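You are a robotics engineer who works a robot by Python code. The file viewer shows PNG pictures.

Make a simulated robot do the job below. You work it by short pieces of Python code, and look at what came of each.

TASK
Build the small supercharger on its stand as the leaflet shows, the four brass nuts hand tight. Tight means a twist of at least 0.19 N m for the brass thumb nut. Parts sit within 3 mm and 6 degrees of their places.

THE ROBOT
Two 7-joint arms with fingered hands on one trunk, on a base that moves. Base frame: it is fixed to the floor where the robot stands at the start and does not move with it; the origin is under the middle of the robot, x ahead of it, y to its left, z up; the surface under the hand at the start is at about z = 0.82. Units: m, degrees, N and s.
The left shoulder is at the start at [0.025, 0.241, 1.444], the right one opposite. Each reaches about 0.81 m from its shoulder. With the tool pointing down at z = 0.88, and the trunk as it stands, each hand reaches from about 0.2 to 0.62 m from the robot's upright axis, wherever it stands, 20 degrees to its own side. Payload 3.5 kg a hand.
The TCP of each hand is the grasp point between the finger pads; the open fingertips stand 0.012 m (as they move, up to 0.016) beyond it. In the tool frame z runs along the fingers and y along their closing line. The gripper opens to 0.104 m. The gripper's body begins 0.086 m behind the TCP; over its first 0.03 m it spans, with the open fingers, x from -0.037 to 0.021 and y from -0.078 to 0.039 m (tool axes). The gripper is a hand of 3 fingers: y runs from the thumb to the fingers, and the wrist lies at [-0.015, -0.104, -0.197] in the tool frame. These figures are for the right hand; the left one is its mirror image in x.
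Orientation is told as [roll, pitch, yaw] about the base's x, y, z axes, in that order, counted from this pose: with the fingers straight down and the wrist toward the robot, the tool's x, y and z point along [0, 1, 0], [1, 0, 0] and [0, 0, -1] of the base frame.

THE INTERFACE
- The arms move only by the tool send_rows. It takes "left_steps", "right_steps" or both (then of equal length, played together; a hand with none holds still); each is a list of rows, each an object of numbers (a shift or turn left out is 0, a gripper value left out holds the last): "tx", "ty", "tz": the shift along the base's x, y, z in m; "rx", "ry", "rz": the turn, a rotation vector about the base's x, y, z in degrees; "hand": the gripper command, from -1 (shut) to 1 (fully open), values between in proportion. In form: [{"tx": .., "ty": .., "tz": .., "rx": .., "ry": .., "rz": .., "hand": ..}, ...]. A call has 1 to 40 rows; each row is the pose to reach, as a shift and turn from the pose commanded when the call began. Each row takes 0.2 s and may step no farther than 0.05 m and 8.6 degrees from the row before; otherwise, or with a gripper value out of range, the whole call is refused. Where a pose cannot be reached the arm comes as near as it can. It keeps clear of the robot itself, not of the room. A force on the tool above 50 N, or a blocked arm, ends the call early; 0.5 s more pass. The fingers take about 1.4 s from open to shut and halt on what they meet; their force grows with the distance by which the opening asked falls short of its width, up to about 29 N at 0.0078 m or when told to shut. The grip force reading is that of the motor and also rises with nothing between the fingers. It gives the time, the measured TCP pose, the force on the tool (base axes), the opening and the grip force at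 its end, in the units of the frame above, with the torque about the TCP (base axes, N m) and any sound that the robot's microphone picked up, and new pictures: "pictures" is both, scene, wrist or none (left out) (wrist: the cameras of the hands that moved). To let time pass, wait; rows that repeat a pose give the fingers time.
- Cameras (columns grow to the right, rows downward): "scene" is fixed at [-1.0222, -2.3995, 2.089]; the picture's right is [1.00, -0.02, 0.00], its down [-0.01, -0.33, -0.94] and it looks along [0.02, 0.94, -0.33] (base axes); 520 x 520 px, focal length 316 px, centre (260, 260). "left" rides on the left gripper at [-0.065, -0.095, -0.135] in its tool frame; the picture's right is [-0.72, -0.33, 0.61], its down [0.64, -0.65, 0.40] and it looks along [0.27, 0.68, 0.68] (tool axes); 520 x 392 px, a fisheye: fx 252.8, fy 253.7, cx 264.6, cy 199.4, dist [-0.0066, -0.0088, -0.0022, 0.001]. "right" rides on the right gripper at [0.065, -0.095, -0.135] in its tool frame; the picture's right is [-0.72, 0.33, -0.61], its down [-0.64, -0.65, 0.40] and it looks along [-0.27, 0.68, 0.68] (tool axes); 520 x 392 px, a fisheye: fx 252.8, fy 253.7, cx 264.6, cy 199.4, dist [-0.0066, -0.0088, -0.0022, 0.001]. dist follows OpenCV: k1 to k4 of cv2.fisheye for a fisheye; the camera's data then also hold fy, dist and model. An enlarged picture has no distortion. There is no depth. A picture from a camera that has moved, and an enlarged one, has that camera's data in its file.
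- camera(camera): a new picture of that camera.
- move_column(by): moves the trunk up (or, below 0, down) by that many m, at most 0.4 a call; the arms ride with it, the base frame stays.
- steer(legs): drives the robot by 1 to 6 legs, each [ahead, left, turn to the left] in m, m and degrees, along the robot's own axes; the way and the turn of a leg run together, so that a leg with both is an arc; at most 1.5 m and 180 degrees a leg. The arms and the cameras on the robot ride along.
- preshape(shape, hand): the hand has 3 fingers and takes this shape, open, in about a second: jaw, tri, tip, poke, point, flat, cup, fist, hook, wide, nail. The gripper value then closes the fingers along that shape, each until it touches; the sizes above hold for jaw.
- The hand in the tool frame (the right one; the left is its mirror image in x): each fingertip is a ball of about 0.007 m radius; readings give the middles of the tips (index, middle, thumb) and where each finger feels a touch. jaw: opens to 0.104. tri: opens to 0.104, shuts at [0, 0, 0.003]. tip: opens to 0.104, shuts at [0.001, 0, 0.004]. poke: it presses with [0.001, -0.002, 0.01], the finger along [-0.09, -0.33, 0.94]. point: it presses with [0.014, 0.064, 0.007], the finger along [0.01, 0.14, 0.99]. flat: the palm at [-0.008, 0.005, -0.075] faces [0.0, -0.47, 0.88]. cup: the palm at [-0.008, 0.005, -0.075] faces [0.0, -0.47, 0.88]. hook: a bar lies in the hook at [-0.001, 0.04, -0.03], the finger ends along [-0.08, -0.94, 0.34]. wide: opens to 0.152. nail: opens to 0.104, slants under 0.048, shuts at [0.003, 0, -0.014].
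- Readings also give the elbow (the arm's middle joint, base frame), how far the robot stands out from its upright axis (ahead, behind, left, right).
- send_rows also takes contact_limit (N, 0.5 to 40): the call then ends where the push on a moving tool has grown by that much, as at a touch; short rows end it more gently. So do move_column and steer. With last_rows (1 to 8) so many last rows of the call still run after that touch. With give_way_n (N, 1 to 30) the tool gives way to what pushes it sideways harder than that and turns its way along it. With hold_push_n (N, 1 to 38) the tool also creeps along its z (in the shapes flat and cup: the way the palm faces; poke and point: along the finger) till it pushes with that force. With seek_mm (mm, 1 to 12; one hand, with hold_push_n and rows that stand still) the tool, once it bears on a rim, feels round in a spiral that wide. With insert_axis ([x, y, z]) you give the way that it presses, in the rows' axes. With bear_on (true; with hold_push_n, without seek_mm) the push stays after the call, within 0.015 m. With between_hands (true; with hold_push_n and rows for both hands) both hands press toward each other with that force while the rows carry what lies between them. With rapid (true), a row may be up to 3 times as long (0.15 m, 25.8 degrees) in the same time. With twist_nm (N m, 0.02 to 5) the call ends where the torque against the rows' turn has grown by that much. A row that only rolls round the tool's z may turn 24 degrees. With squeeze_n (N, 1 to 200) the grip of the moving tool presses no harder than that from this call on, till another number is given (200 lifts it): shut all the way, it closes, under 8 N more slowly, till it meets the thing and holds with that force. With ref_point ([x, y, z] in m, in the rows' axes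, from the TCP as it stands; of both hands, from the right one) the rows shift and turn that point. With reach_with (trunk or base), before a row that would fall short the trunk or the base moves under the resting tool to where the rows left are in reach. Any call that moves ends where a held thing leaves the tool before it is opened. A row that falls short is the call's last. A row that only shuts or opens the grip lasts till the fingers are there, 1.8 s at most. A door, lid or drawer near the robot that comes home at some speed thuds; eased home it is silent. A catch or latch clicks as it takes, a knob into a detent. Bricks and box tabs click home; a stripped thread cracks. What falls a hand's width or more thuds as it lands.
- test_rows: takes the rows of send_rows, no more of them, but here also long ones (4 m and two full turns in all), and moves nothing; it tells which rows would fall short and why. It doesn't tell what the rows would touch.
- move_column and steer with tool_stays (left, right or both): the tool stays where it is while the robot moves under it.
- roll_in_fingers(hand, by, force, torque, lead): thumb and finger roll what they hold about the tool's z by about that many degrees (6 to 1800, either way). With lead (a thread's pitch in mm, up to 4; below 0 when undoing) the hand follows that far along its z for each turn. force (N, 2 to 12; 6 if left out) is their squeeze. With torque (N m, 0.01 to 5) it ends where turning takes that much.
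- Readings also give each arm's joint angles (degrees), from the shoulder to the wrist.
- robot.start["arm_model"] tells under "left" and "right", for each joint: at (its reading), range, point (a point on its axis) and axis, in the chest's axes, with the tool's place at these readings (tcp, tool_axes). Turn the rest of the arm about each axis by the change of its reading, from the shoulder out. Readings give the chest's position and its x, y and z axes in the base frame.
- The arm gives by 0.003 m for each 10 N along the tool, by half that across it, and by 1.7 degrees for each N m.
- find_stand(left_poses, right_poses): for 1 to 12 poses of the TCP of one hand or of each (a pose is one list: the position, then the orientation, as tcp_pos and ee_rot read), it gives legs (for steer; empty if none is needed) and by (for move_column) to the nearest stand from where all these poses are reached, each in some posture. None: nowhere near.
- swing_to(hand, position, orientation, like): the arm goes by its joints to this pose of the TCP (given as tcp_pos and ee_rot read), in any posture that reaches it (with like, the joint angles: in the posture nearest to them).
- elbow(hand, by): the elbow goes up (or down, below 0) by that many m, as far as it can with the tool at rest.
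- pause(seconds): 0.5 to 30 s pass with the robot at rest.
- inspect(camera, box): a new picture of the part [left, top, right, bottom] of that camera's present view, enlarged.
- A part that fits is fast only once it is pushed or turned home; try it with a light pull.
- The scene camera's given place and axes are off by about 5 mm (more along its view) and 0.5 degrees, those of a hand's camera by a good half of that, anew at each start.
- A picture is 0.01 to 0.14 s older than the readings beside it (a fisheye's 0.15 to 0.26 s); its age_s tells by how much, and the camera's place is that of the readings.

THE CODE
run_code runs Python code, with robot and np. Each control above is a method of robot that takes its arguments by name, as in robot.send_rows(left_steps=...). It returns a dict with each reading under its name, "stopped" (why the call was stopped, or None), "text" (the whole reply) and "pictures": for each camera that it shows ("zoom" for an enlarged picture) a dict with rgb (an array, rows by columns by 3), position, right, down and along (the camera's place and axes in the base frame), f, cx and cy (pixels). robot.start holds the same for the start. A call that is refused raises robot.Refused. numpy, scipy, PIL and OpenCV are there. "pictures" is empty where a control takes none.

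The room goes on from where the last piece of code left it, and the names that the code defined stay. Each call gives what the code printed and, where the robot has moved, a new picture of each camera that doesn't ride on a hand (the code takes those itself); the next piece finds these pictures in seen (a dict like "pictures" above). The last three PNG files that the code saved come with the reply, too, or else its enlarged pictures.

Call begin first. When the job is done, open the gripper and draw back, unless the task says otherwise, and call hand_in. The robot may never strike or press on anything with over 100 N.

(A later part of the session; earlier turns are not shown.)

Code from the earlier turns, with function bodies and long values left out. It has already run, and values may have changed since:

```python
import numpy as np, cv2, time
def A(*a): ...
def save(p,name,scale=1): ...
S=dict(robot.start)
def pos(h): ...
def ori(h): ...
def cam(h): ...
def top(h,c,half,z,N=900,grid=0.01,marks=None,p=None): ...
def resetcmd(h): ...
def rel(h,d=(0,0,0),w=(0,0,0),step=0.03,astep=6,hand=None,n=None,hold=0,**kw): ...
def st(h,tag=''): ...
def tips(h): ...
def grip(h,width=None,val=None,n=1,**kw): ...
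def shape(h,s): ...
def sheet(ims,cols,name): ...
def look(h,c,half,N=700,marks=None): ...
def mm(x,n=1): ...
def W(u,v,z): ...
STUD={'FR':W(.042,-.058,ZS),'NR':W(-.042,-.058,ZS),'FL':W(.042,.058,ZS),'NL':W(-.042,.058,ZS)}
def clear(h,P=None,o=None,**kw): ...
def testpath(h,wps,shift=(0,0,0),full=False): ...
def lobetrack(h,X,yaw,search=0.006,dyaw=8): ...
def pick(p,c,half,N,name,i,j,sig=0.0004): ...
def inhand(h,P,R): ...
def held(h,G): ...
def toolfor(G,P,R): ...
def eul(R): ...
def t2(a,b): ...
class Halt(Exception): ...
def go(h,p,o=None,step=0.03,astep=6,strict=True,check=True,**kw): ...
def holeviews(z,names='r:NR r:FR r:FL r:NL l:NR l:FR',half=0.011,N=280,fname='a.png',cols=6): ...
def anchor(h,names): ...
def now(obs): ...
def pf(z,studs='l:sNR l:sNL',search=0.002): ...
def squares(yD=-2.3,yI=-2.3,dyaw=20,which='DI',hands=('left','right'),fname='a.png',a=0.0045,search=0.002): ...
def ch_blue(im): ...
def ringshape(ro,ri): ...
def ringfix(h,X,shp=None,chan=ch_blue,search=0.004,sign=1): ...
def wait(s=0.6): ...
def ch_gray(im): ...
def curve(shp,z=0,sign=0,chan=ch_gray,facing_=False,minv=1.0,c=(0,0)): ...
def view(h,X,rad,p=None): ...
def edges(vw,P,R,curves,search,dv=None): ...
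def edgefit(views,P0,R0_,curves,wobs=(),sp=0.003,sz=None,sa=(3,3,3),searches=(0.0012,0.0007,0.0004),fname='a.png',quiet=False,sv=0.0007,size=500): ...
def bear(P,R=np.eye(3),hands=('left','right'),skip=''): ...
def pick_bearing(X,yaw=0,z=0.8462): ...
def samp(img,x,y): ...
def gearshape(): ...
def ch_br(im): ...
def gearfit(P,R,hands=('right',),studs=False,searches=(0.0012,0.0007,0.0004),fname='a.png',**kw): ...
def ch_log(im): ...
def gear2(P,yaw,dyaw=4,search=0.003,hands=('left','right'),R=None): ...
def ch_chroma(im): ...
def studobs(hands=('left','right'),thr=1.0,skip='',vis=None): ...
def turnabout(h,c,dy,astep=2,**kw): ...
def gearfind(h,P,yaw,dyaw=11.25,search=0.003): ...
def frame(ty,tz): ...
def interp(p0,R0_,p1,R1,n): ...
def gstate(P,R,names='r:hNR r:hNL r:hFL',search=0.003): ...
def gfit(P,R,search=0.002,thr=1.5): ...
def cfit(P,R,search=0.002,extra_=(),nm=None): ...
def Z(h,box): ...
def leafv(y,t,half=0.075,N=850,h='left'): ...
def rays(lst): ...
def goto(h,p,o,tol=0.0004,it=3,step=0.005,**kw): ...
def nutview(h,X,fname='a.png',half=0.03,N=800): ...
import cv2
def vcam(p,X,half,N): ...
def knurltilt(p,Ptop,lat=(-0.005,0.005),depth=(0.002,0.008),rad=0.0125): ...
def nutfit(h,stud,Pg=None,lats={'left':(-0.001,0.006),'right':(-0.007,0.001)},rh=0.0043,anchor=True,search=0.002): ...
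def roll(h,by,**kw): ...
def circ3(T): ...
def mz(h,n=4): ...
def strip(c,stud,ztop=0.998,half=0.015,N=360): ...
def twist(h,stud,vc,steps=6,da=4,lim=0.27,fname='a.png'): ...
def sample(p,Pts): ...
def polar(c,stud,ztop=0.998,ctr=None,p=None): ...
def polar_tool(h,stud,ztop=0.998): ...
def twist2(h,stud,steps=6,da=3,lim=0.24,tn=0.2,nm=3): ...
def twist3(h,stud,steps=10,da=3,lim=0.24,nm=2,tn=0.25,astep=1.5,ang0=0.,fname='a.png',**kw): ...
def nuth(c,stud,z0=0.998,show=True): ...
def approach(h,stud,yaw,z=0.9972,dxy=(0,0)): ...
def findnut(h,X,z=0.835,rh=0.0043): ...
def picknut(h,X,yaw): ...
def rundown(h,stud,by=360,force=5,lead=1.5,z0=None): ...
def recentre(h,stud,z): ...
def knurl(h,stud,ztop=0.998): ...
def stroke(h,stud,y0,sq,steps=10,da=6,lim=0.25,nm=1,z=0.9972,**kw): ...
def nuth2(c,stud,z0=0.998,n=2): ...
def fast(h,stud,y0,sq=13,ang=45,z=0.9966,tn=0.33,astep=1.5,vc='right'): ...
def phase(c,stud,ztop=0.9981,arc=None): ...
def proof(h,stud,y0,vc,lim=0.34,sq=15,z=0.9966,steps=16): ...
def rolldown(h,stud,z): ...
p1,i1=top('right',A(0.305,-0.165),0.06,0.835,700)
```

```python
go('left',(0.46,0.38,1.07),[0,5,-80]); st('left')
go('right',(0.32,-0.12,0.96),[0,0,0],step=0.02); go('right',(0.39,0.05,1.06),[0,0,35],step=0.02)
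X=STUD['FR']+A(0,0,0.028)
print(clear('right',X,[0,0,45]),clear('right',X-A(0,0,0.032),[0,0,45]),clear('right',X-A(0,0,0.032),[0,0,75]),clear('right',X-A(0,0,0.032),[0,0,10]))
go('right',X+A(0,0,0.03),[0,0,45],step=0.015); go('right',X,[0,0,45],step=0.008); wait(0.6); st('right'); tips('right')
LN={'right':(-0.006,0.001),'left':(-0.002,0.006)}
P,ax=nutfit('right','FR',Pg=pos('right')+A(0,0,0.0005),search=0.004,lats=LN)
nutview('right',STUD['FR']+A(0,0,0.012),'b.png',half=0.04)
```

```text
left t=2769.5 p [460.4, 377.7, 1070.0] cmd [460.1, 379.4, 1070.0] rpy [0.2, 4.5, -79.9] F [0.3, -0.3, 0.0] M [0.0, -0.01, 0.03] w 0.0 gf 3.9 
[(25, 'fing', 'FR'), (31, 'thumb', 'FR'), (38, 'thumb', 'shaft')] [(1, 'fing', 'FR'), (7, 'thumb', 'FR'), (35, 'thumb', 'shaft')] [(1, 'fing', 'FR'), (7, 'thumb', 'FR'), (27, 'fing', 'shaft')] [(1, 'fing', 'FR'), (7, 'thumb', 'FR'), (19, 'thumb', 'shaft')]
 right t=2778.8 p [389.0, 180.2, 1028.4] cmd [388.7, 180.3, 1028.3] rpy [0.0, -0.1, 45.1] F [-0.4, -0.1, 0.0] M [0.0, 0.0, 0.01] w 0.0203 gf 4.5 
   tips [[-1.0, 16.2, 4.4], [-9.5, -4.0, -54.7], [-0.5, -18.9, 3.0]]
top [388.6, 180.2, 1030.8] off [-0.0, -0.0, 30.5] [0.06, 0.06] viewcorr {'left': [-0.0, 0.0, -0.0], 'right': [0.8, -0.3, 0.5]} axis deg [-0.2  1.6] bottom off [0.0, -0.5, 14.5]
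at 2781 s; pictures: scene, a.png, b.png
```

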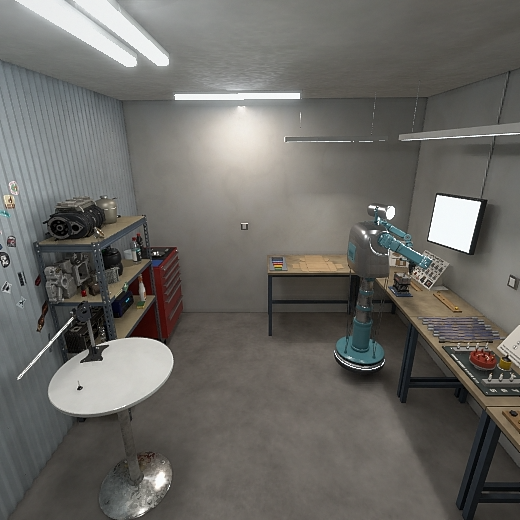

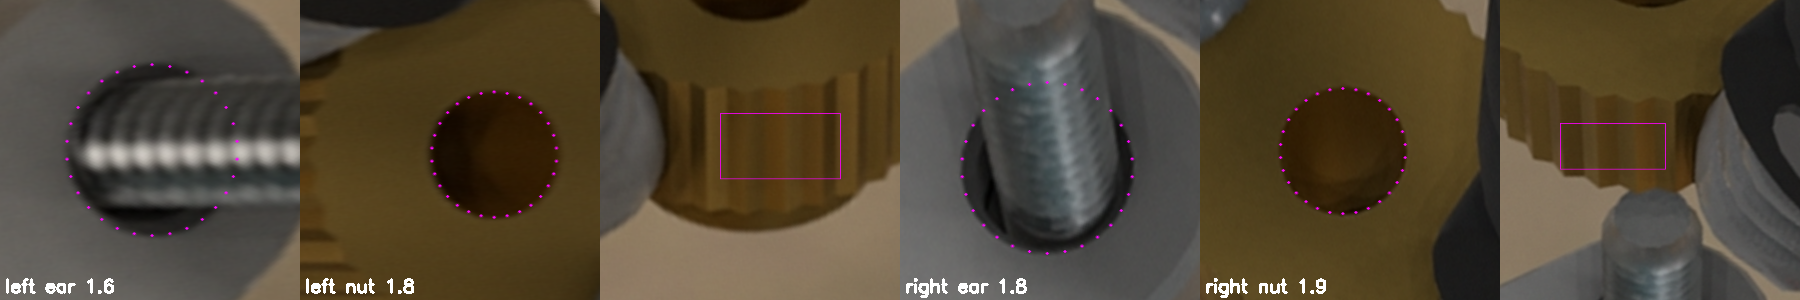

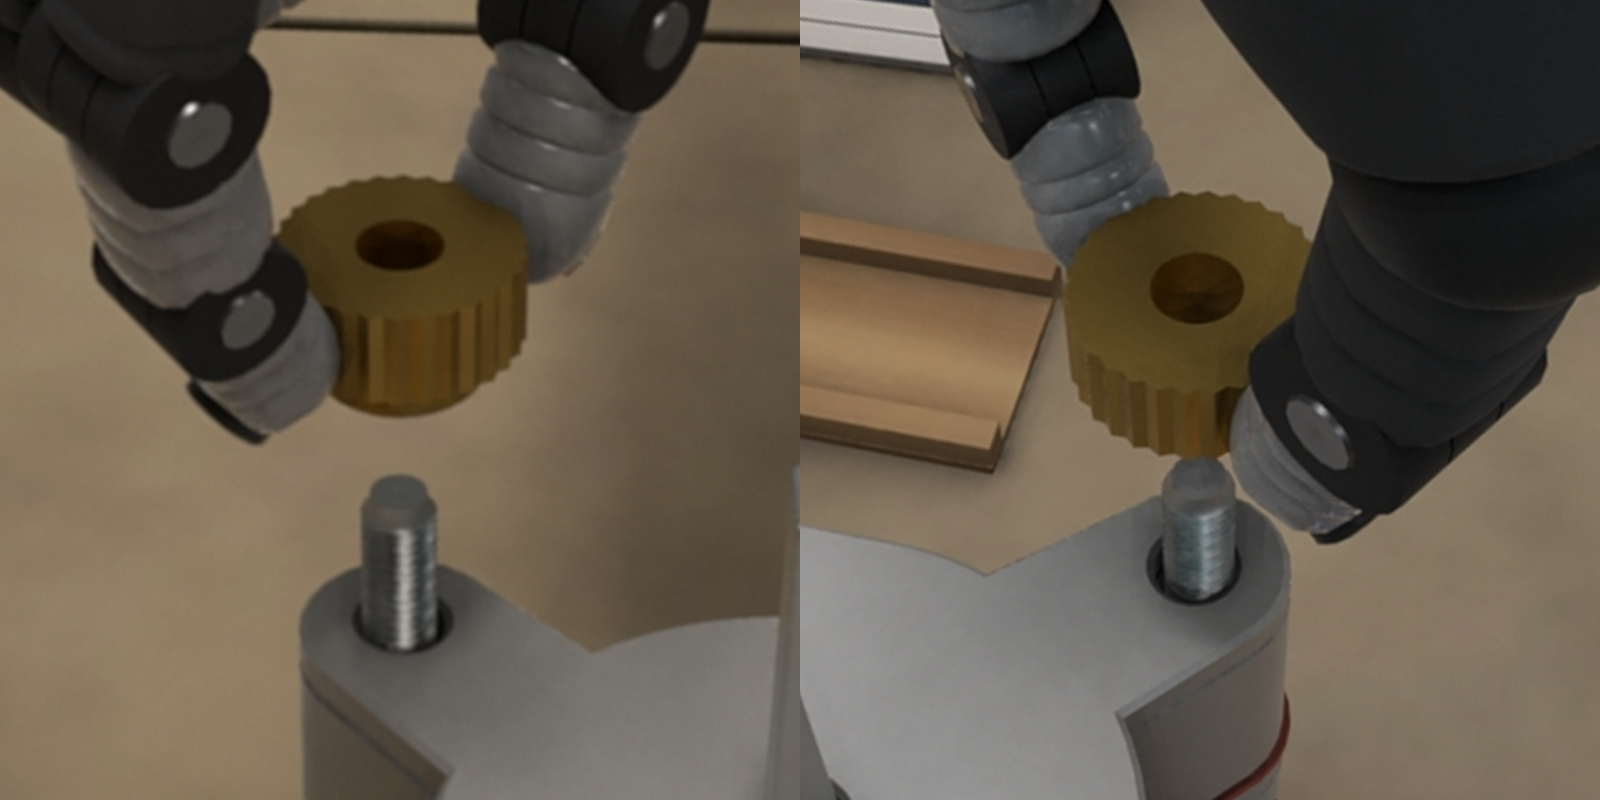

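```python
rel('right',[0.0,0.0002,-0.013],step=0.003); wait(0.6); st('right')
P,ax=nutfit('right','FR',Pg=pos('right')+A(0,0,0.002),search=0.003,lats=LN)
e=STUD['FR']-P; e[2]=0
if np.linalg.norm(e)<0.0016:
    rel('right',e*0.6+A(0,0,-0.008),step=0.001,contact_limit=2.5); st('right')
    if not S['stopped']:
        rel('right',[0,0,-0.0075],step=0.0007,contact_limit=2.0); st('right')
    wait(0.6); st('right'); print(S['right_mean force'],'top',nuth2('right','FR',1.002),nuth2('left','FR',1.002))
nutview('right',STUD['FR']+A(0,0,-0.002),'b.png',half=0.03)
```

```text
right t=2785.1 p [389.9, 180.7, 1014.0] cmd [388.9, 180.5, 1015.1] rpy [0.0, -0.1, 45.1] F [0.5, 0.9, -0.7] M [-0.02, 0.01, -0.01] w 0.0203 gf 4.0 
top [387.9, 180.2, 1017.2] off [-0.7, -0.0, 16.9] [0.04, 0.04] viewcorr {'left': [-0.0, 0.1, -0.1], 'right': [0.2, -0.5, 0.1]} axis deg [-0.2  0.7] bottom off [-0.6, -0.2, 0.9]
 right t=2788.9 p [390.2, 181.2, 1007.1] cmd [389.5, 180.6, 1007.1] rpy [0.0, -0.1, 45.1] F [0.0, 0.0, -0.7] M [0.0, -0.01, 0.02] w 0.0203 gf 4.2 
 right t=2791.6 p [389.4, 180.3, 1001.4] cmd [389.4, 180.3, 1001.4] rpy [0.0, -0.1, 45.1] F [1.2, 0.7, -1.0] M [-0.03, 0.01, 0.04] w 0.0208 gf 3.8 STOP:stopped in row 10 (right hand): the force on the tool changed by as much as was asked; the commanded pose now lies on the row's line, as far along as the tool got
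 right t=2792.3 p [389.1, 180.2, 1001.7] cmd [389.4, 180.3, 1001.4] rpy [-0.1, -0.1, 45.1] F [1.1, 0.1, -1.0] M [-0.02, 0.0, 0.01] w 0.0204 gf 4.8 
[1.24, 0.61, -1.59] top 1003.15 1003.08
at 2795 s; pictures: scene, a.png, b.png
```

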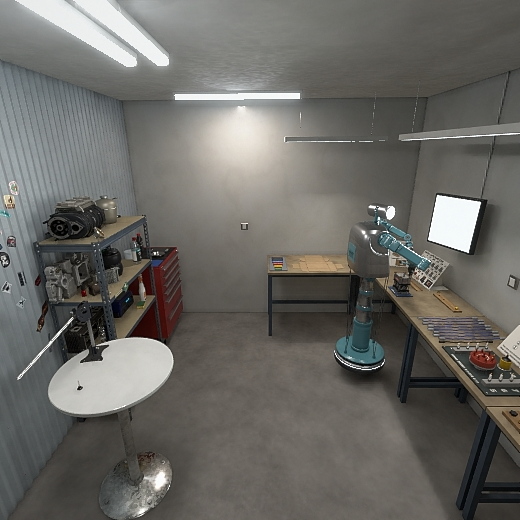

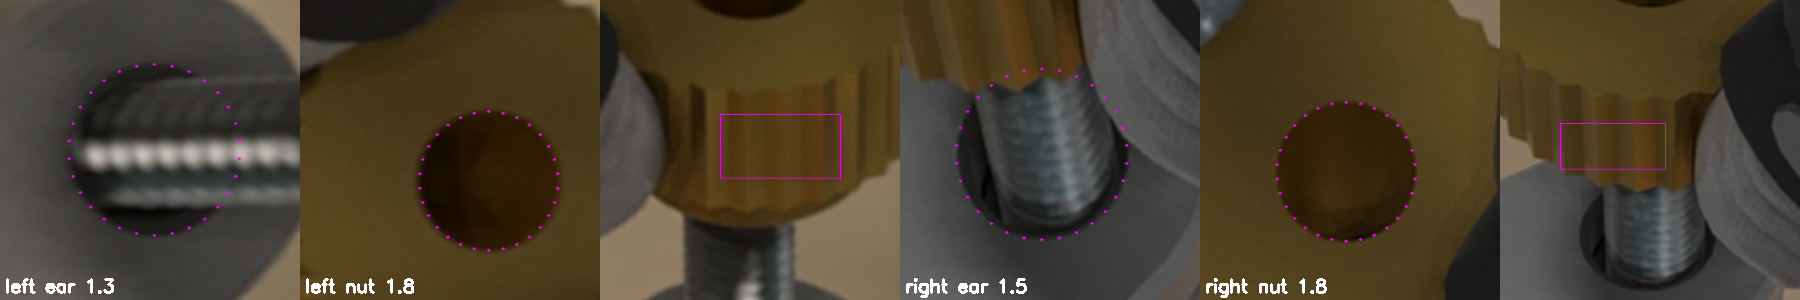

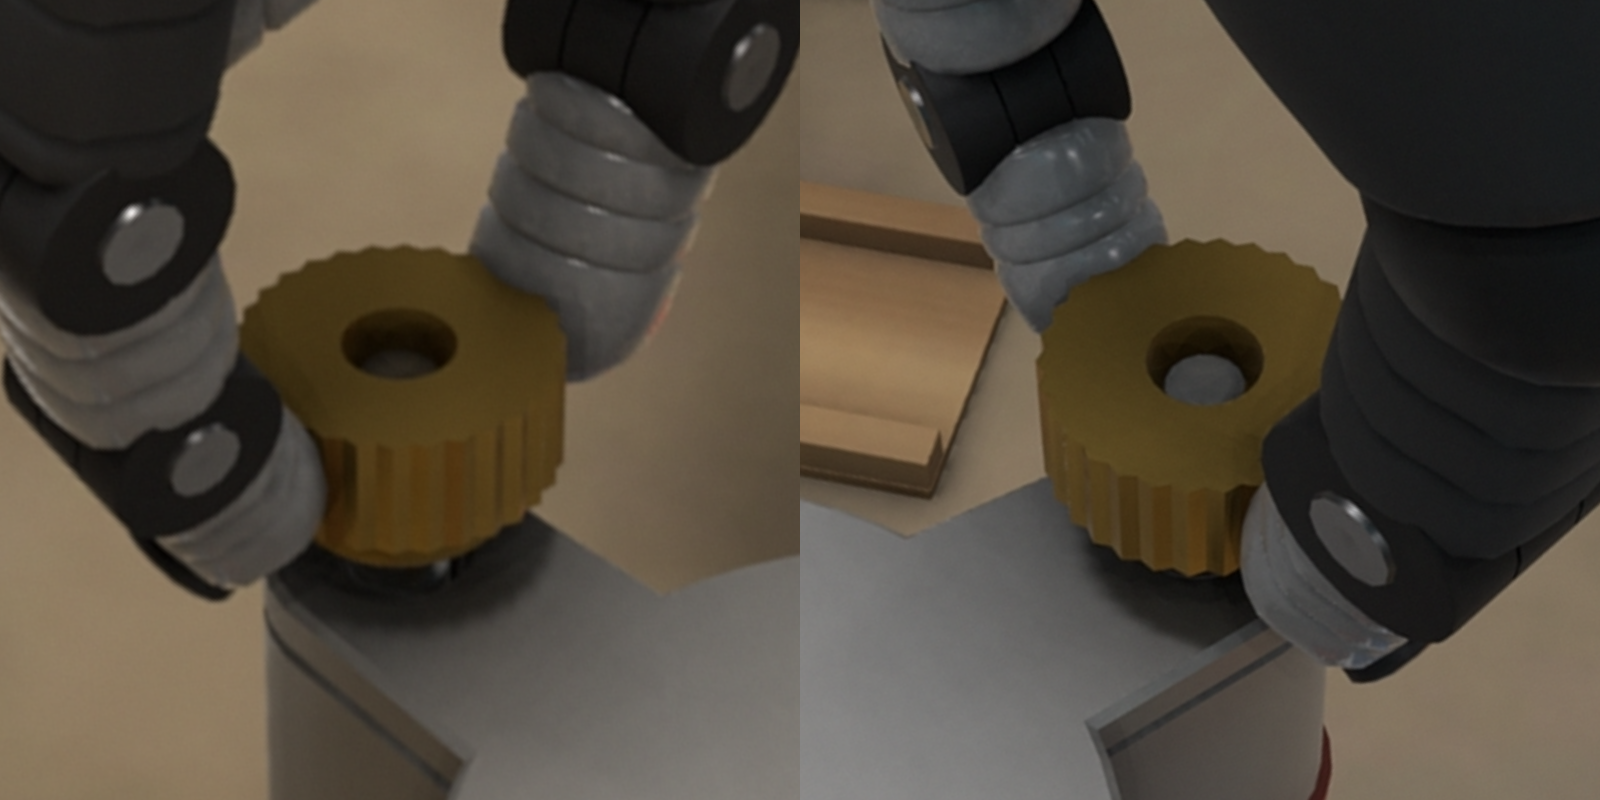

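```python
z=rundown('right','FR',z0=1.001)
if z is not None and z<1.0026: z=rolldown('right','FR',z)
nutview('right',STUD['FR']+A(0,0,-0.003),'b.png',half=0.03,N=600)
```

```text
trunk travel left (down, up): [-0.496, 0.258] | stands out: [0.517, 0.24, 0.517, 0.403] | fingers rolled: 360.0 | strokes: 10
 right t=2817.5 p [389.1, 180.7, 1001.2] cmd [389.1, 180.7, 1001.2] rpy [0.0, -0.1, 45.1] F [-0.3, 0.1, -0.2] M [0.01, -0.01, 0.0] w 0.0255 gf 0.1 
stop: None
nut top 1001.45
err [-0.2, 0.3, -0.6]
trunk travel left (down, up): [-0.496, 0.258] | stands out: [0.517, 0.24, 0.517, 0.402] | fingers rolled: 361.0 | strokes: 10
 right t=2842.3 p [390.1, 180.4, 999.0] cmd [390.1, 180.4, 999.0] rpy [0.0, -0.1, 45.1] F [0.7, -0.2, -0.1] M [0.01, -0.02, -0.01] w 0.026 gf 0.0 
stop: None
nut top 999.75
err [-1.0, -0.3, -0.1]
 right t=2845.2 p [387.5, 181.5, 999.4] cmd [389.4, 180.2, 999.0] rpy [0.0, -0.1, 45.1] F [-0.5, 0.1, 0.1] M [-0.01, 0.02, 0.01] w 0.0268 gf 0.1 
trunk travel left (down, up): [-0.496, 0.258] | stands out: [0.517, 0.24, 0.517, 0.403] | fingers rolled: 157.0 | strokes: 5
 right t=2858.1 p [387.8, 180.9, 999.2] cmd [387.8, 180.9, 999.2] rpy [0.0, -0.1, 45.1] F [0.0, 0.7, -0.3] M [0.0, -0.01, 0.0] w 0.023 gf 0.0 
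stop: None
nut top 999.00
at 2860 s; pictures: scene, b.png
```

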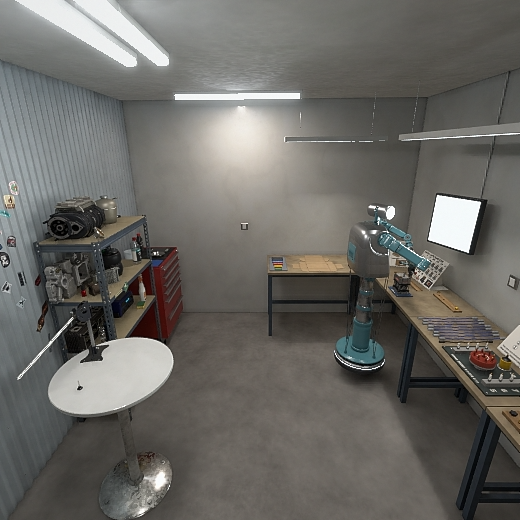

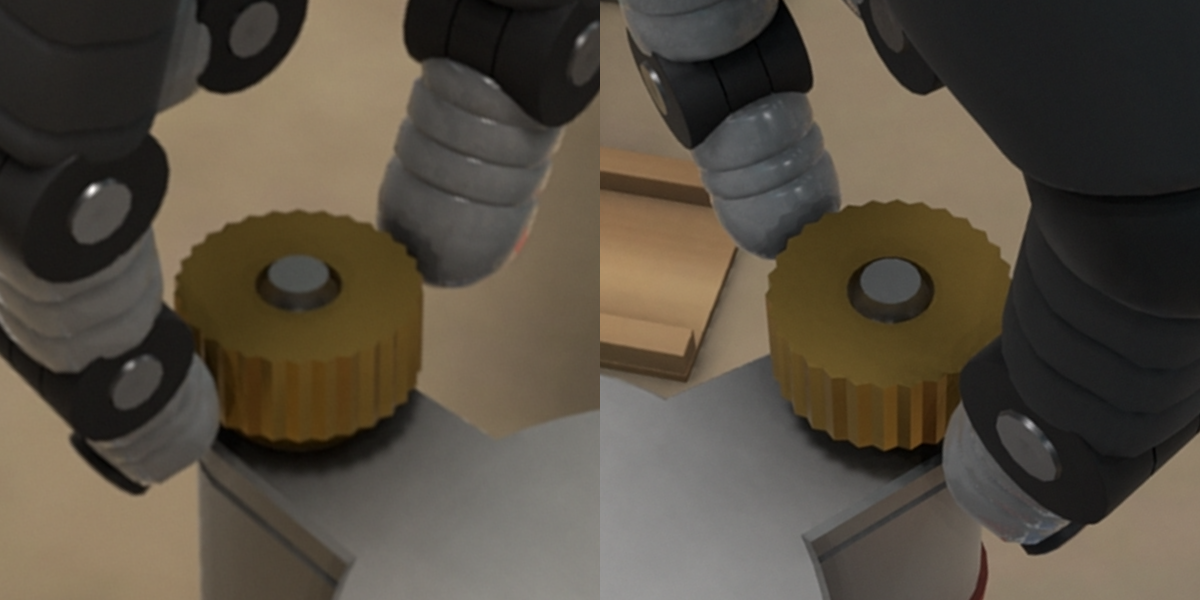

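```python
grip('right',0.036,n=2); rel('right',[0,0,0.05],step=0.01,contact_limit=5)
shape('right','tri'); grip('right',0.036,squeeze_n=10)
go('right',A(*STUD['FR'][:2],1.012),[0,0,55],step=0.01)
for k in range(8):
    Mn,stp=fast('right','FR',65,sq=(10,12,14,15,16,17,17,17)[k],ang=50,astep=5,z=0.9968,tn=0.33,vc='left')
    if Mn>0.27: break
nutview('right',STUD['FR']+A(0,0,-0.003),'b.png',half=0.035,N=700)
```

```text
h before (998.95, 1000.85) | yaw 14.9 M0 0.02 M 0.030 F [-0.6  0.2 -0.2] r [15.9 18.5 16. ] z [992.3 992.  992.5] 
h before (998.75, 999.62) | yaw 15.0 M0 0.03 M 0.009 F [-0.6  1.2  0. ] r [16.  17.9 17.6] z [993.5 993.1 994.7] 
h before (998.6, 996.8) | yaw 15.2 M0 0.02 M 0.010 F [-1.5  0.1 -0. ] r [14.2 14.9 16. ] z [993.6 994.1 994.5] 
h before (998.55, 1000.1) | yaw 14.8 M0 0.10 M 0.091 F [ 2.2 -0.4  0.3] r [14.4 15.1 14. ] z [992.9 992.4 994.4] 
h before (998.4, 995.82) | yaw 15.1 M0 0.16 M 0.150 F [-2.4  2.4  0.1] r [15.8 16.2 15.8] z [993.  992.7 994.3] 
h before (998.3, 999.4) | yaw 15.1 M0 0.17 M 0.186 F [ 0.3 -3.4  0. ] r [15.4 16.8 16.7] z [994.1 993.8 994.9] 
h before (998.3, 995.75) | yaw 15.4 M0 0.23 M 0.198 F [-1.9  2.3  1.4] r [16.5 18.2 14.9] z [994.4 992.6 994.1] 
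h before (998.2, 995.6) | yaw 15.4 M0 0.27 M 0.260 F [ 2.  -3.3  0.4] r [15.1 17.3 17.5] z [993.1 994.1 994.9]
at 3009 s; pictures: scene, b.png
```

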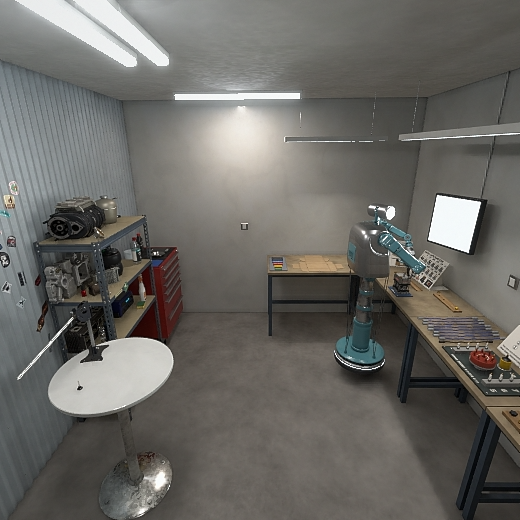

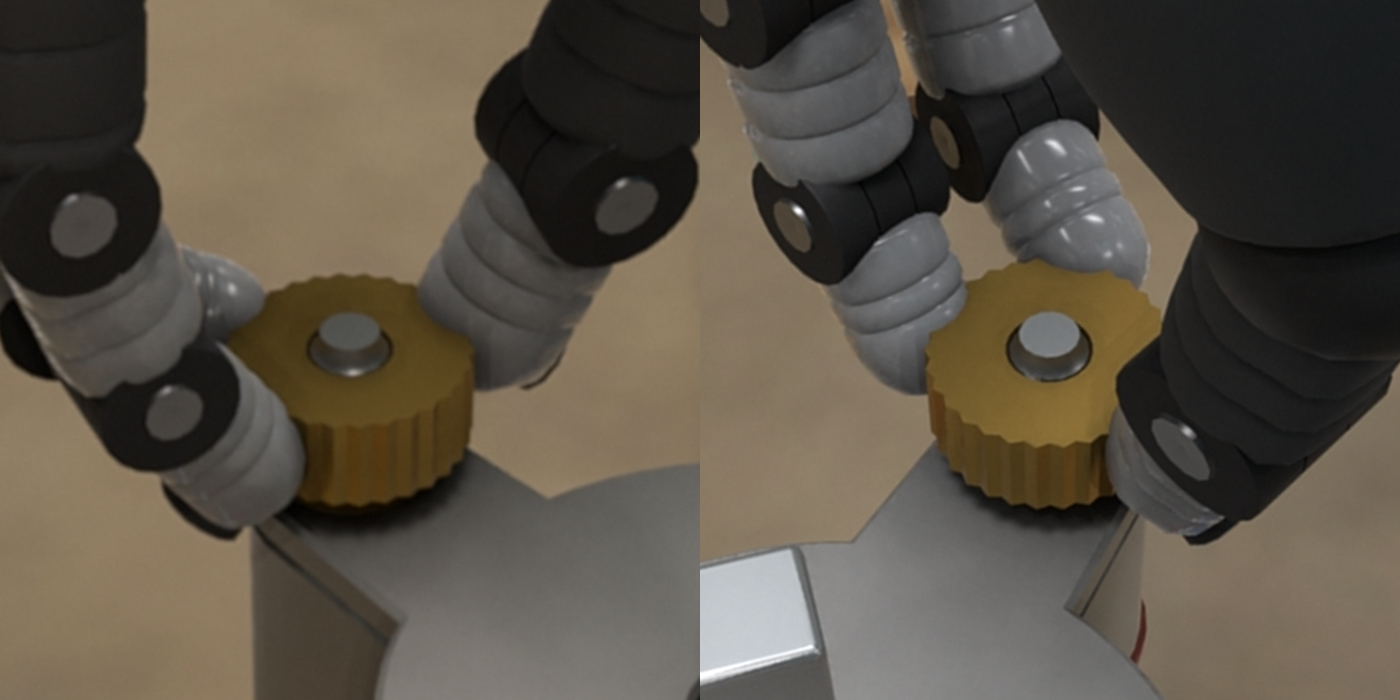

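```python
wait(0.6); st('right'); st('left')
def fast(h,stud,y0,sq=13,ang=45,z=0.9966,tn=0.33,astep=1.5,vc=None):
    grip(h,0.036,n=3,squeeze_n=sq)
    go(h,A(*STUD[stud][:2],z+0.0005),[0,0,y0+3],astep=6,contact_limit=5)
    rel(h,[0,0,0],[0,0,-3],astep=1.5); wait(0.5)
    ctr=knurl(h,stud)[2]; e=ctr-pos(h); e[2]=z-pos(h)[2]
    if np.abs(e).max()>0.0008: rel(h,e*0.7,step=0.002,contact_limit=4); wait(0.5)
    h0=nuth2(h,stud,0.9975); k=knurl(h,stud)
    grip(h,val=-1,n=4,squeeze_n=sq); wait(0.5)
    rel(h,[0,0,0],[0,0,-ang],astep=astep,twist_nm=tn); stp=S['stopped']; M0=S[h+'_moment'][2]
    m,f=mz(h,3); ctr=knurl(h,stud)[2]
    T=pos(h)+np.array(S[h+'_fingertips'])@ori(h).T; rad=np.linalg.norm((T-ctr)[:,:2],axis=1)*1000
    Mn=m[2]+np.cross(pos(h)-ctr,f)[2]
    snd=[l for l in S['text'].split('\n') if 'sound' in l or 'crack' in l]
    print(stud,'before: h',h0,'phase %.1f (%.1f)'%(k[0],k[1]),'| yaw %.1f M0 %.2f M %.3f'%(S[h+'_ee_rot'][2],M0,Mn),'F',np.round(f,1),'r',np.round(rad,1),'z',np.round(T[:,2]*1000,1),'STOP' if stp else '',snd or '')
    return Mn,stp
for k in range(3):
    Mn,stp=fast('right','FR',65,sq=17,ang=50,astep=5,z=0.9966,tn=0.33)
    if Mn>0.28: break
nutview('right',STUD['FR']+A(0,0,-0.003),'b.png',half=0.035,N=600)
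```

```text
right t=3011.6 p [387.2, 178.0, 997.3] cmd [388.4, 180.1, 997.2] rpy [0.0, -0.1, 15.4] F [2.6, -4.1, 0.8] M [0.05, -0.04, 0.22] w 0.0139 gf 17.2 
 left t=3011.6 p [460.7, 379.9, 1068.6] cmd [460.1, 379.4, 1070.0] rpy [0.2, 4.6, -79.9] F [-0.3, -0.5, -0.1] M [0.0, 0.0, 0.0] w 0.0 gf 4.3 
FR before: h 998.17 phase 0.1 (1.5) | yaw 14.9 M0 0.03 M 0.029 F [ 3.7 10.5  0.2] r [18. 18. 18.] z [992.4 992.9 997.8]  
   (cmd reset right, off by [4.3 4.8 1.8])
   (cmd reset right, off by [-4.7 -4.  -1.5])
!! go right err [0.0047 0.004  0.0015] [ 0.9  0.3 -0.8] None
   > right joints allow a turn about the tool's z of: [110.0, -10.0]
 right t=3033.4 p [383.9, 176.3, 995.6] cmd [383.9, 176.3, 995.6] rpy [-0.6, 0.7, 68.8] F [0.2, -0.9, -0.1] M [-0.01, -0.01, -0.02] w 0.037 gf 0.1 
Traceback (most recent call last):
  File "code285", line 18, in <module>
    Mn,stp=fast('right','FR',65,sq=17,ang=50,astep=5,z=0.9966,tn=0.33)
           ~~~~^^^^^^^^^^^^^^^^^^^^^^^^^^^^^^^^^^^^^^^^^^^^^^^^^^^^^^^
  File "code285", line 4, in fast
    go(h,A(*STUD[stud][:2],z+0.0005),[0,0,y0+3],astep=6,contact_limit=5)
    ~~^^^^^^^^^^^^^^^^^^^^^^^^^^^^^^^^^^^^^^^^^^^^^^^^^^^^^^^^^^^^^^^^^^
Halt: go fell short
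at 3034 s; pictures: scene, 6043_zoom.png, 6045_zoom.png, 6053_zoom.png
```

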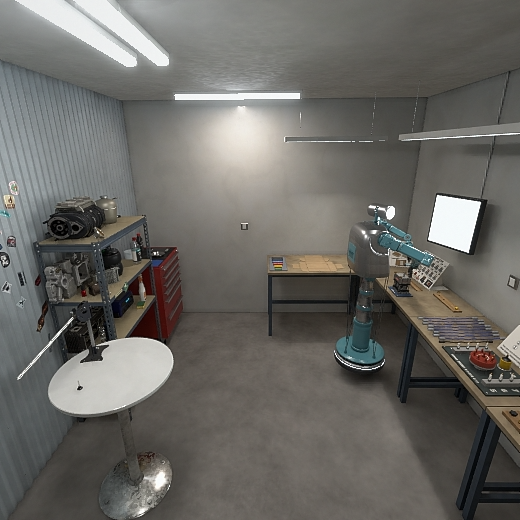

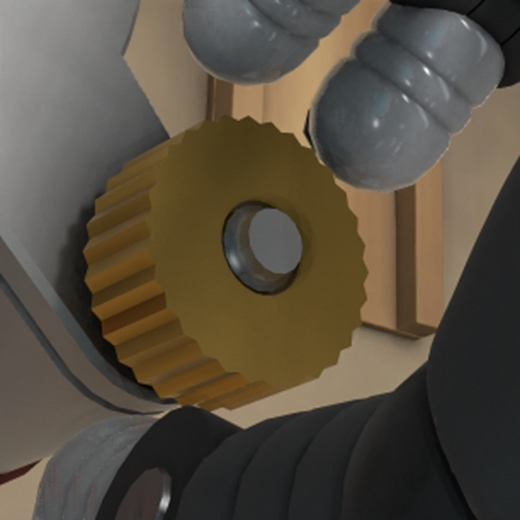

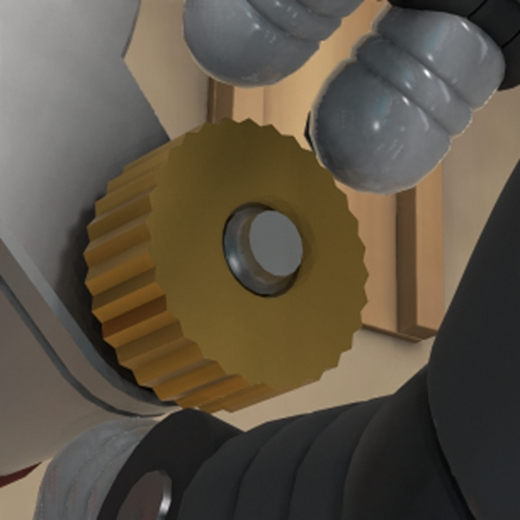

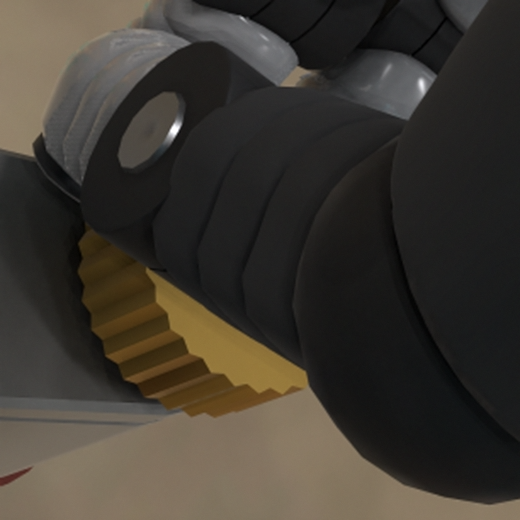

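```python
def safe_to(h,p,o,**kw):
    for k in range(3):
        try:
            go(h,p,o,**kw); return
        except Halt as e:
            print('retry',e); wait(0.5); resetcmd(h)
    raise Halt('safe_to')
def fast(h,stud,y0,sq=16,ang=45,z=0.9966,tn=0.28,astep=4):
    grip(h,0.036,n=3,squeeze_n=sq); wait(0.5); resetcmd(h)
    safe_to(h,A(*STUD[stud][:2],z+0.0005),[0,0,y0+3],astep=6,contact_limit=5)
    rel(h,[0,0,0],[0,0,-3],astep=1.5); wait(0.5)
    for it in range(2):
        ctr=knurl(h,stud)[2]; e=ctr-pos(h); e[2]=z-pos(h)[2]
        if np.abs(e).max()<0.0009: break
        rel(h,e*0.7,step=0.002,contact_limit=4); wait(0.5)
    h0=nuth2(h,stud,0.9975); k=knurl(h,stud); off=mm(pos(h)-k[2])
    grip(h,val=-1,n=4,squeeze_n=sq); wait(0.5)
    rel(h,[0,0,0],[0,0,-ang],astep=astep,twist_nm=tn); stp=S['stopped']; M0=S[h+'_moment'][2]
    m,f=mz(h,3); ctr=k[2]
    T=pos(h)+np.array(S[h+'_fingertips'])@ori(h).T; rad=np.linalg.norm((T-ctr)[:,:2],axis=1)*1000
    Mn=m[2]+np.cross(pos(h)-ctr,f)[2]; yend=S[h+'_ee_rot'][2]
    snd=[l for l in S['text'].split('\n') if 'sound' in l or 'crack' in l]
    grip(h,0.036,n=3); wait(0.5); resetcmd(h)
    safe_to(h,A(*STUD[stud][:2],z+0.0005),[0,0,y0],astep=6,contact_limit=5); wait(0.5)
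    k2=knurl(h,stud); h1=nuth2(h,stud,0.9975)
    print(stud,'h',h0,'->',h1,'phase %.1f -> %.1f'%(k[0],k2[0]),'off',off,'| turned %.0f M0 %.2f M %.3f'%(y0-yend,M0,Mn),'F',np.round(f,1),'r',np.round(rad,1),'z',np.round(T[:,2]*1000,1),'STOP' if stp else '',snd or '')
    return Mn,stp
for k in range(3):
    Mn,stp=fast('right','FR',60)
    if Mn>0.25: break
nutview('right',STUD['FR']+A(0,0,-0.003),'b.png',half=0.035,N=600)
```

```text
FR h 998.15 -> 998.12 phase 2.7 -> 0.6 off [0.7, -0.7, -1.6] | turned 44 M0 0.27 M 0.157 F [-2.1  3.2 -0. ] r [15.  15.5 15.3] z [994.6 993.6 995.7]  
FR h 998.1 -> 998.07 phase 0.2 -> 0.5 off [0.8, -0.6, -1.0] | turned 44 M0 0.23 M 0.119 F [-0.1  5.5 -1.8] r [16.2 15.3 16.5] z [993.9 993.1 995.6]  
FR h 998.1 -> 998.05 phase -0.2 -> 0.7 off [0.8, -0.8, -1.1] | turned 45 M0 0.11 M -0.045 F [-0.2 -3.4 -0.1] r [11.5 16.2 14.7] z [992.5 995.5 996.1]
at 3107 s; pictures: scene, b.png
```

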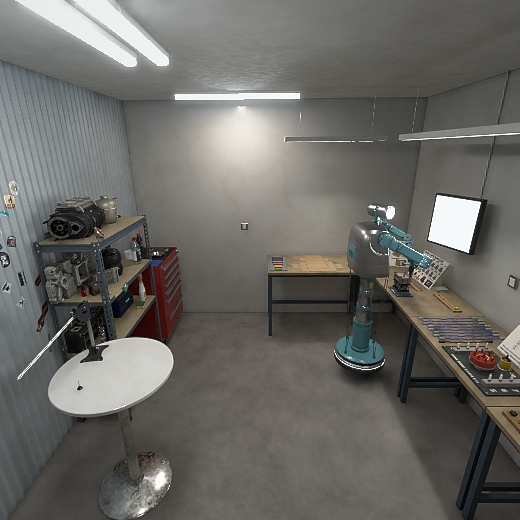

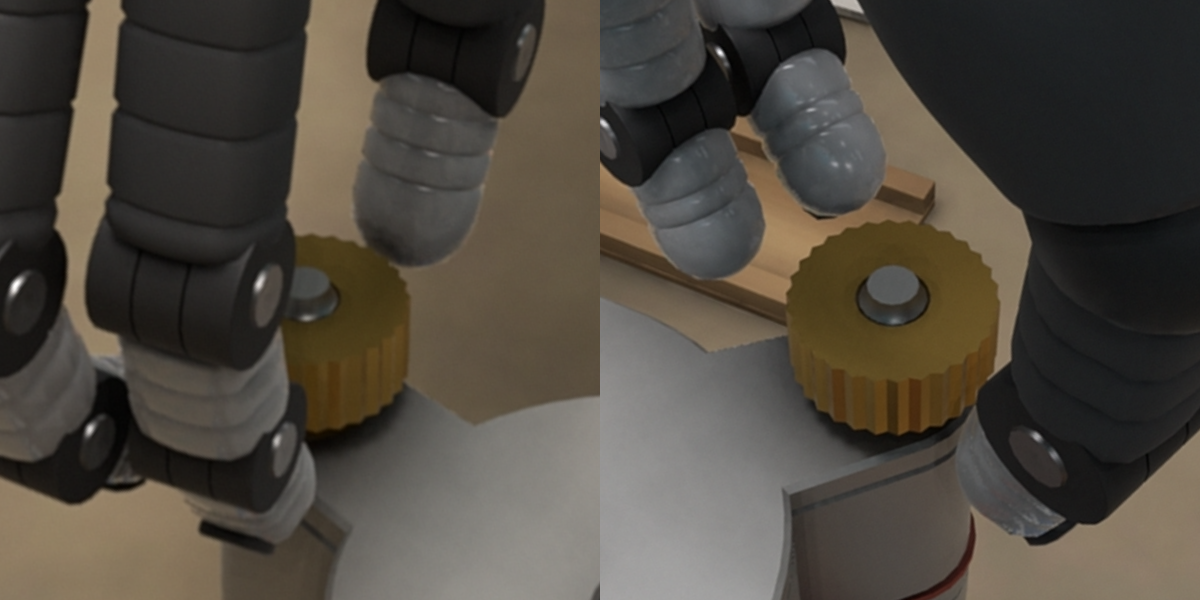

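```python
for k in range(4):
    Mn,stp=fast('right','FR',62,sq=17,astep=6,ang=48,z=0.9960,tn=0.30)
    if stp and Mn>0.25: break
st('right')
```

```text
FR h 998.07 -> 998.07 phase 0.7 -> -0.1 off [-0.1, 0.2, -2.7] | turned 46 M0 0.29 M 0.306 F [ 0.7 -1.2 -0. ] r [14.2 15.4 17.2] z [993.1 994.  994. ] STOP 
 right t=3129.3 p [390.0, 181.5, 994.6] cmd [389.4, 181.0, 995.6] rpy [-0.1, 0.0, 62.1] F [0.8, 0.0, 0.0] M [0.02, -0.01, 0.0] w 0.0361 gf 0.0
at 3131 s; pictures: scene, 6198_zoom.png, 6200_zoom.png, 6202_zoom.png
```

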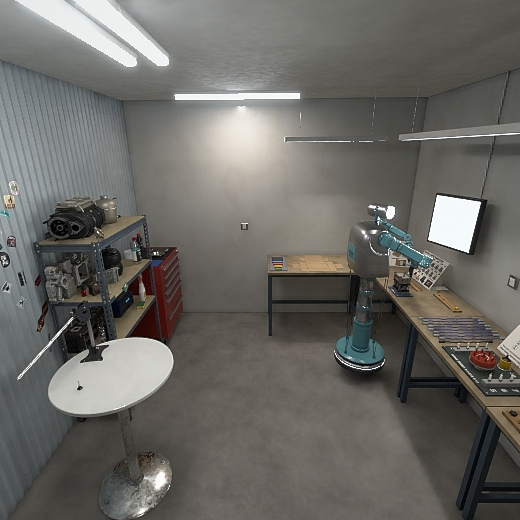

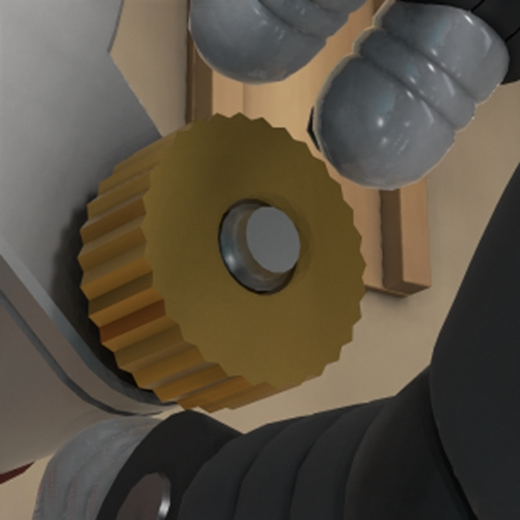

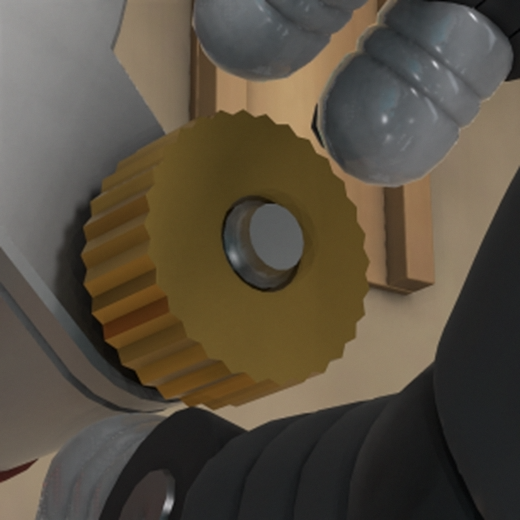

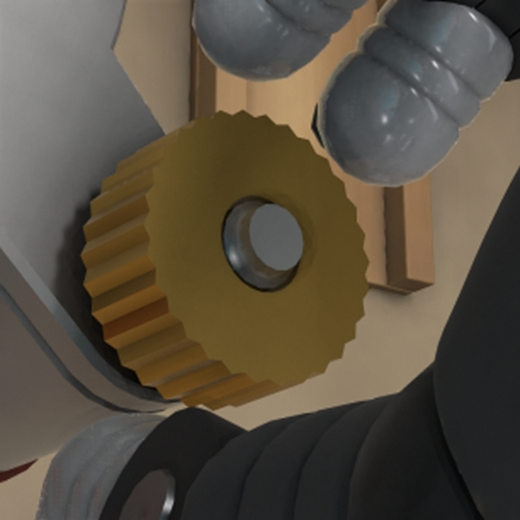

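```python
rel('right',[0,0,0.03],step=0.006,contact_limit=5); rel('right',[0,0,0.045],step=0.02)
X=A(*STUD['NL'][:2],0.996)
print(testpath('right',[(X+A(0,0,0.075),[0,0,70]),(X+A(0,0,0.075),[0,0,93]),(X,[0,0,93]),(X,[0,0,65]),(X,[0,0,40])]))
for y in (93,65,40): print(y,clear('right',X,[0,0,y]))
```

```text
every row is in reach
93 [(9, 'fing', 'NL'), (14, 'thumb', 'NL'), (42, 'thumb', 'shaft')]
65 [(9, 'fing', 'NL'), (14, 'thumb', 'NL'), (49, 'fing', 'FL')]
40 [(9, 'fing', 'NL'), (14, 'thumb', 'NL'), (38, 'fing', 'FL')]
at 3136 s; pictures: scene
```

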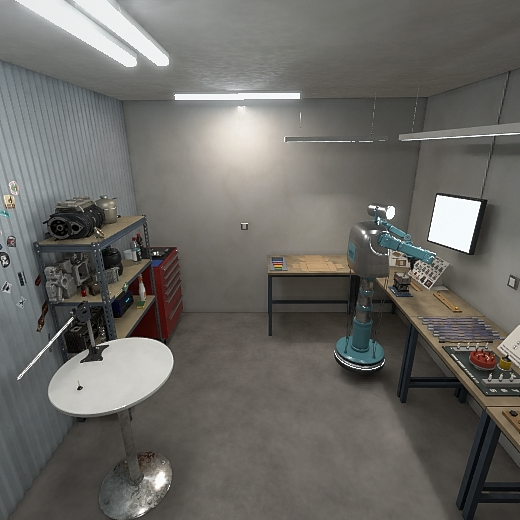

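```python
go('left',(0.48,0.43,1.08),[0,5,-80])
go('right',X+A(0,0,0.075),[0,0,80],step=0.02); go('right',X+A(0,0,0.016),[0,0,90],step=0.012); st('right')
for k in range(4):
    Mn,stp=fast('right','NL',88,sq=17,astep=6,ang=48,z=0.9958,tn=0.30)
    if stp and Mn>0.25: break
nutview('right',STUD['NL']+A(0,0,-0.003),'b.png',half=0.035,N=600)
```

```text
right t=3142.3 p [309.9, 298.8, 1011.3] cmd [309.4, 299.4, 1011.9] rpy [0.0, 0.1, 90.0] F [-0.1, 0.8, 0.1] M [0.0, 0.02, 0.0] w 0.0361 gf 0.1 
   (cmd reset right, off by [ 0.1 -5.6  0.9])
!! go right err [-0.0001  0.0056 -0.0009] [ 0.5  0.3 -0.6] None
   > right joints allow a turn about the tool's z of: [100.0, -80.0]
 right t=3162.2 p [309.4, 293.9, 997.2] cmd [309.4, 293.9, 997.2] rpy [-0.3, 0.5, 88.6] F [-1.2, 0.5, 0.5] M [0.0, 0.0, 0.03] w 0.0366 gf 0.1 
retry go fell short
NL h 997.87 -> 997.82 phase -2.4 -> -2.4 off [0.5, 0.3, -1.9] | turned 48 M0 0.03 M -0.010 F [1.3 8.6 0.1] r [17.  17.  16.4] z [994.5 993.4 998.4] STOP 
NL h 997.85 -> 997.8 phase -2.6 -> 4.7 off [1.0, 0.1, -4.1] | turned 43 M0 0.09 M 0.013 F [ 5.8 -1.5  1.5] r [12.9 19.1 13.8] z [988.5 990.9 994.3] STOP 
NL h 997.77 -> 997.8 phase 4.7 -> 4.1 off [0.6, -0.2, -1.8] | turned 47 M0 0.27 M 0.316 F [ 2.2 -4.4  0.2] r [15.1 17.5 17.6] z [992.  993.8 994.7]  
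NL h 997.75 -> 997.8 phase 4.1 -> 4.1 off [-3.0, -0.1, -1.5] | turned 38 M0 0.08 M -0.008 F [-1.2  8.9 -0.1] r [15.9 16.4 16.4] z [994.1 991.9 996.2] STOP
at 3220 s; hardest force stop 61 N; pictures: scene, b.png
```

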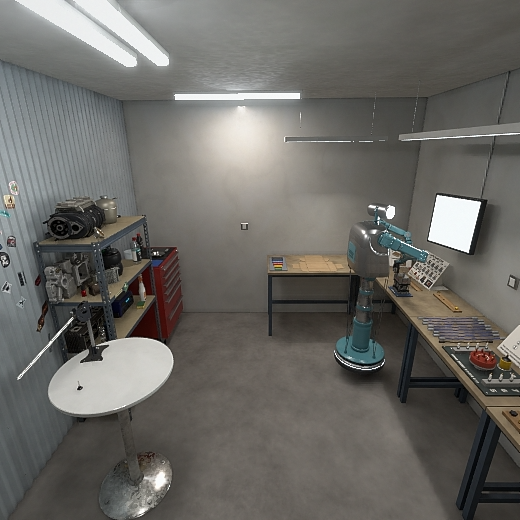

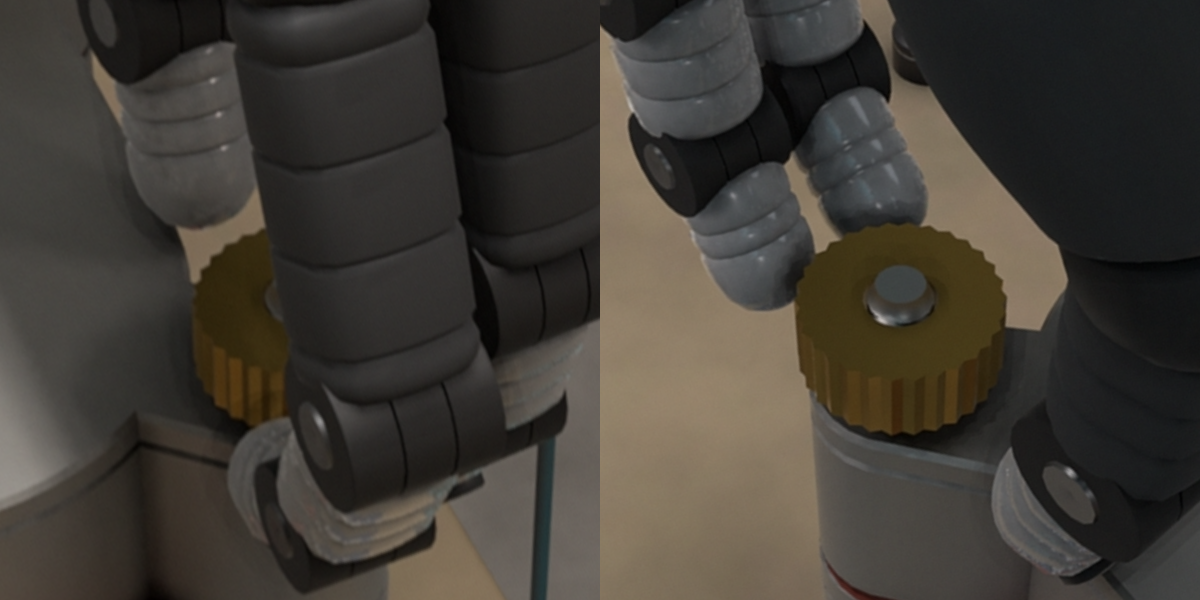

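```python
resetcmd('right'); rel('right',[0,0,0.03],step=0.006,contact_limit=5); rel('right',[0,0,0.045],step=0.02)
go('right',(0.40,0.12,1.08),[0,0,90],step=0.02); shape('right','tip'); grip('right',0.0,squeeze_n=4)
go('right',(0.42,0.06,1.05),[0,0,95]); wait(0.6); st('right')
p1,i1=look('left',W(0,0,0.96),0.11,850); p2,i2=look('right',W(0,0,0.96),0.11,850)
for s in STUD: print(s,nuth2('left',s,0.9975,1),nuth2('right',s,0.9975,1))
sheet([i1,i2],2,'a.png')
```

```text
right t=3231.8 p [418.9, 60.1, 1050.0] cmd [419.8, 59.9, 1050.0] rpy [-0.1, 0.0, 95.1] F [-0.5, -0.4, 0.7] M [0.01, 0.0, -0.01] w 0.0 gf 4.5 
FR 997.9 998.1
NR 998.0 998.15
FL 997.8 998.0
NL 997.6 997.85
at 3237 s; pictures: scene, a.png
```

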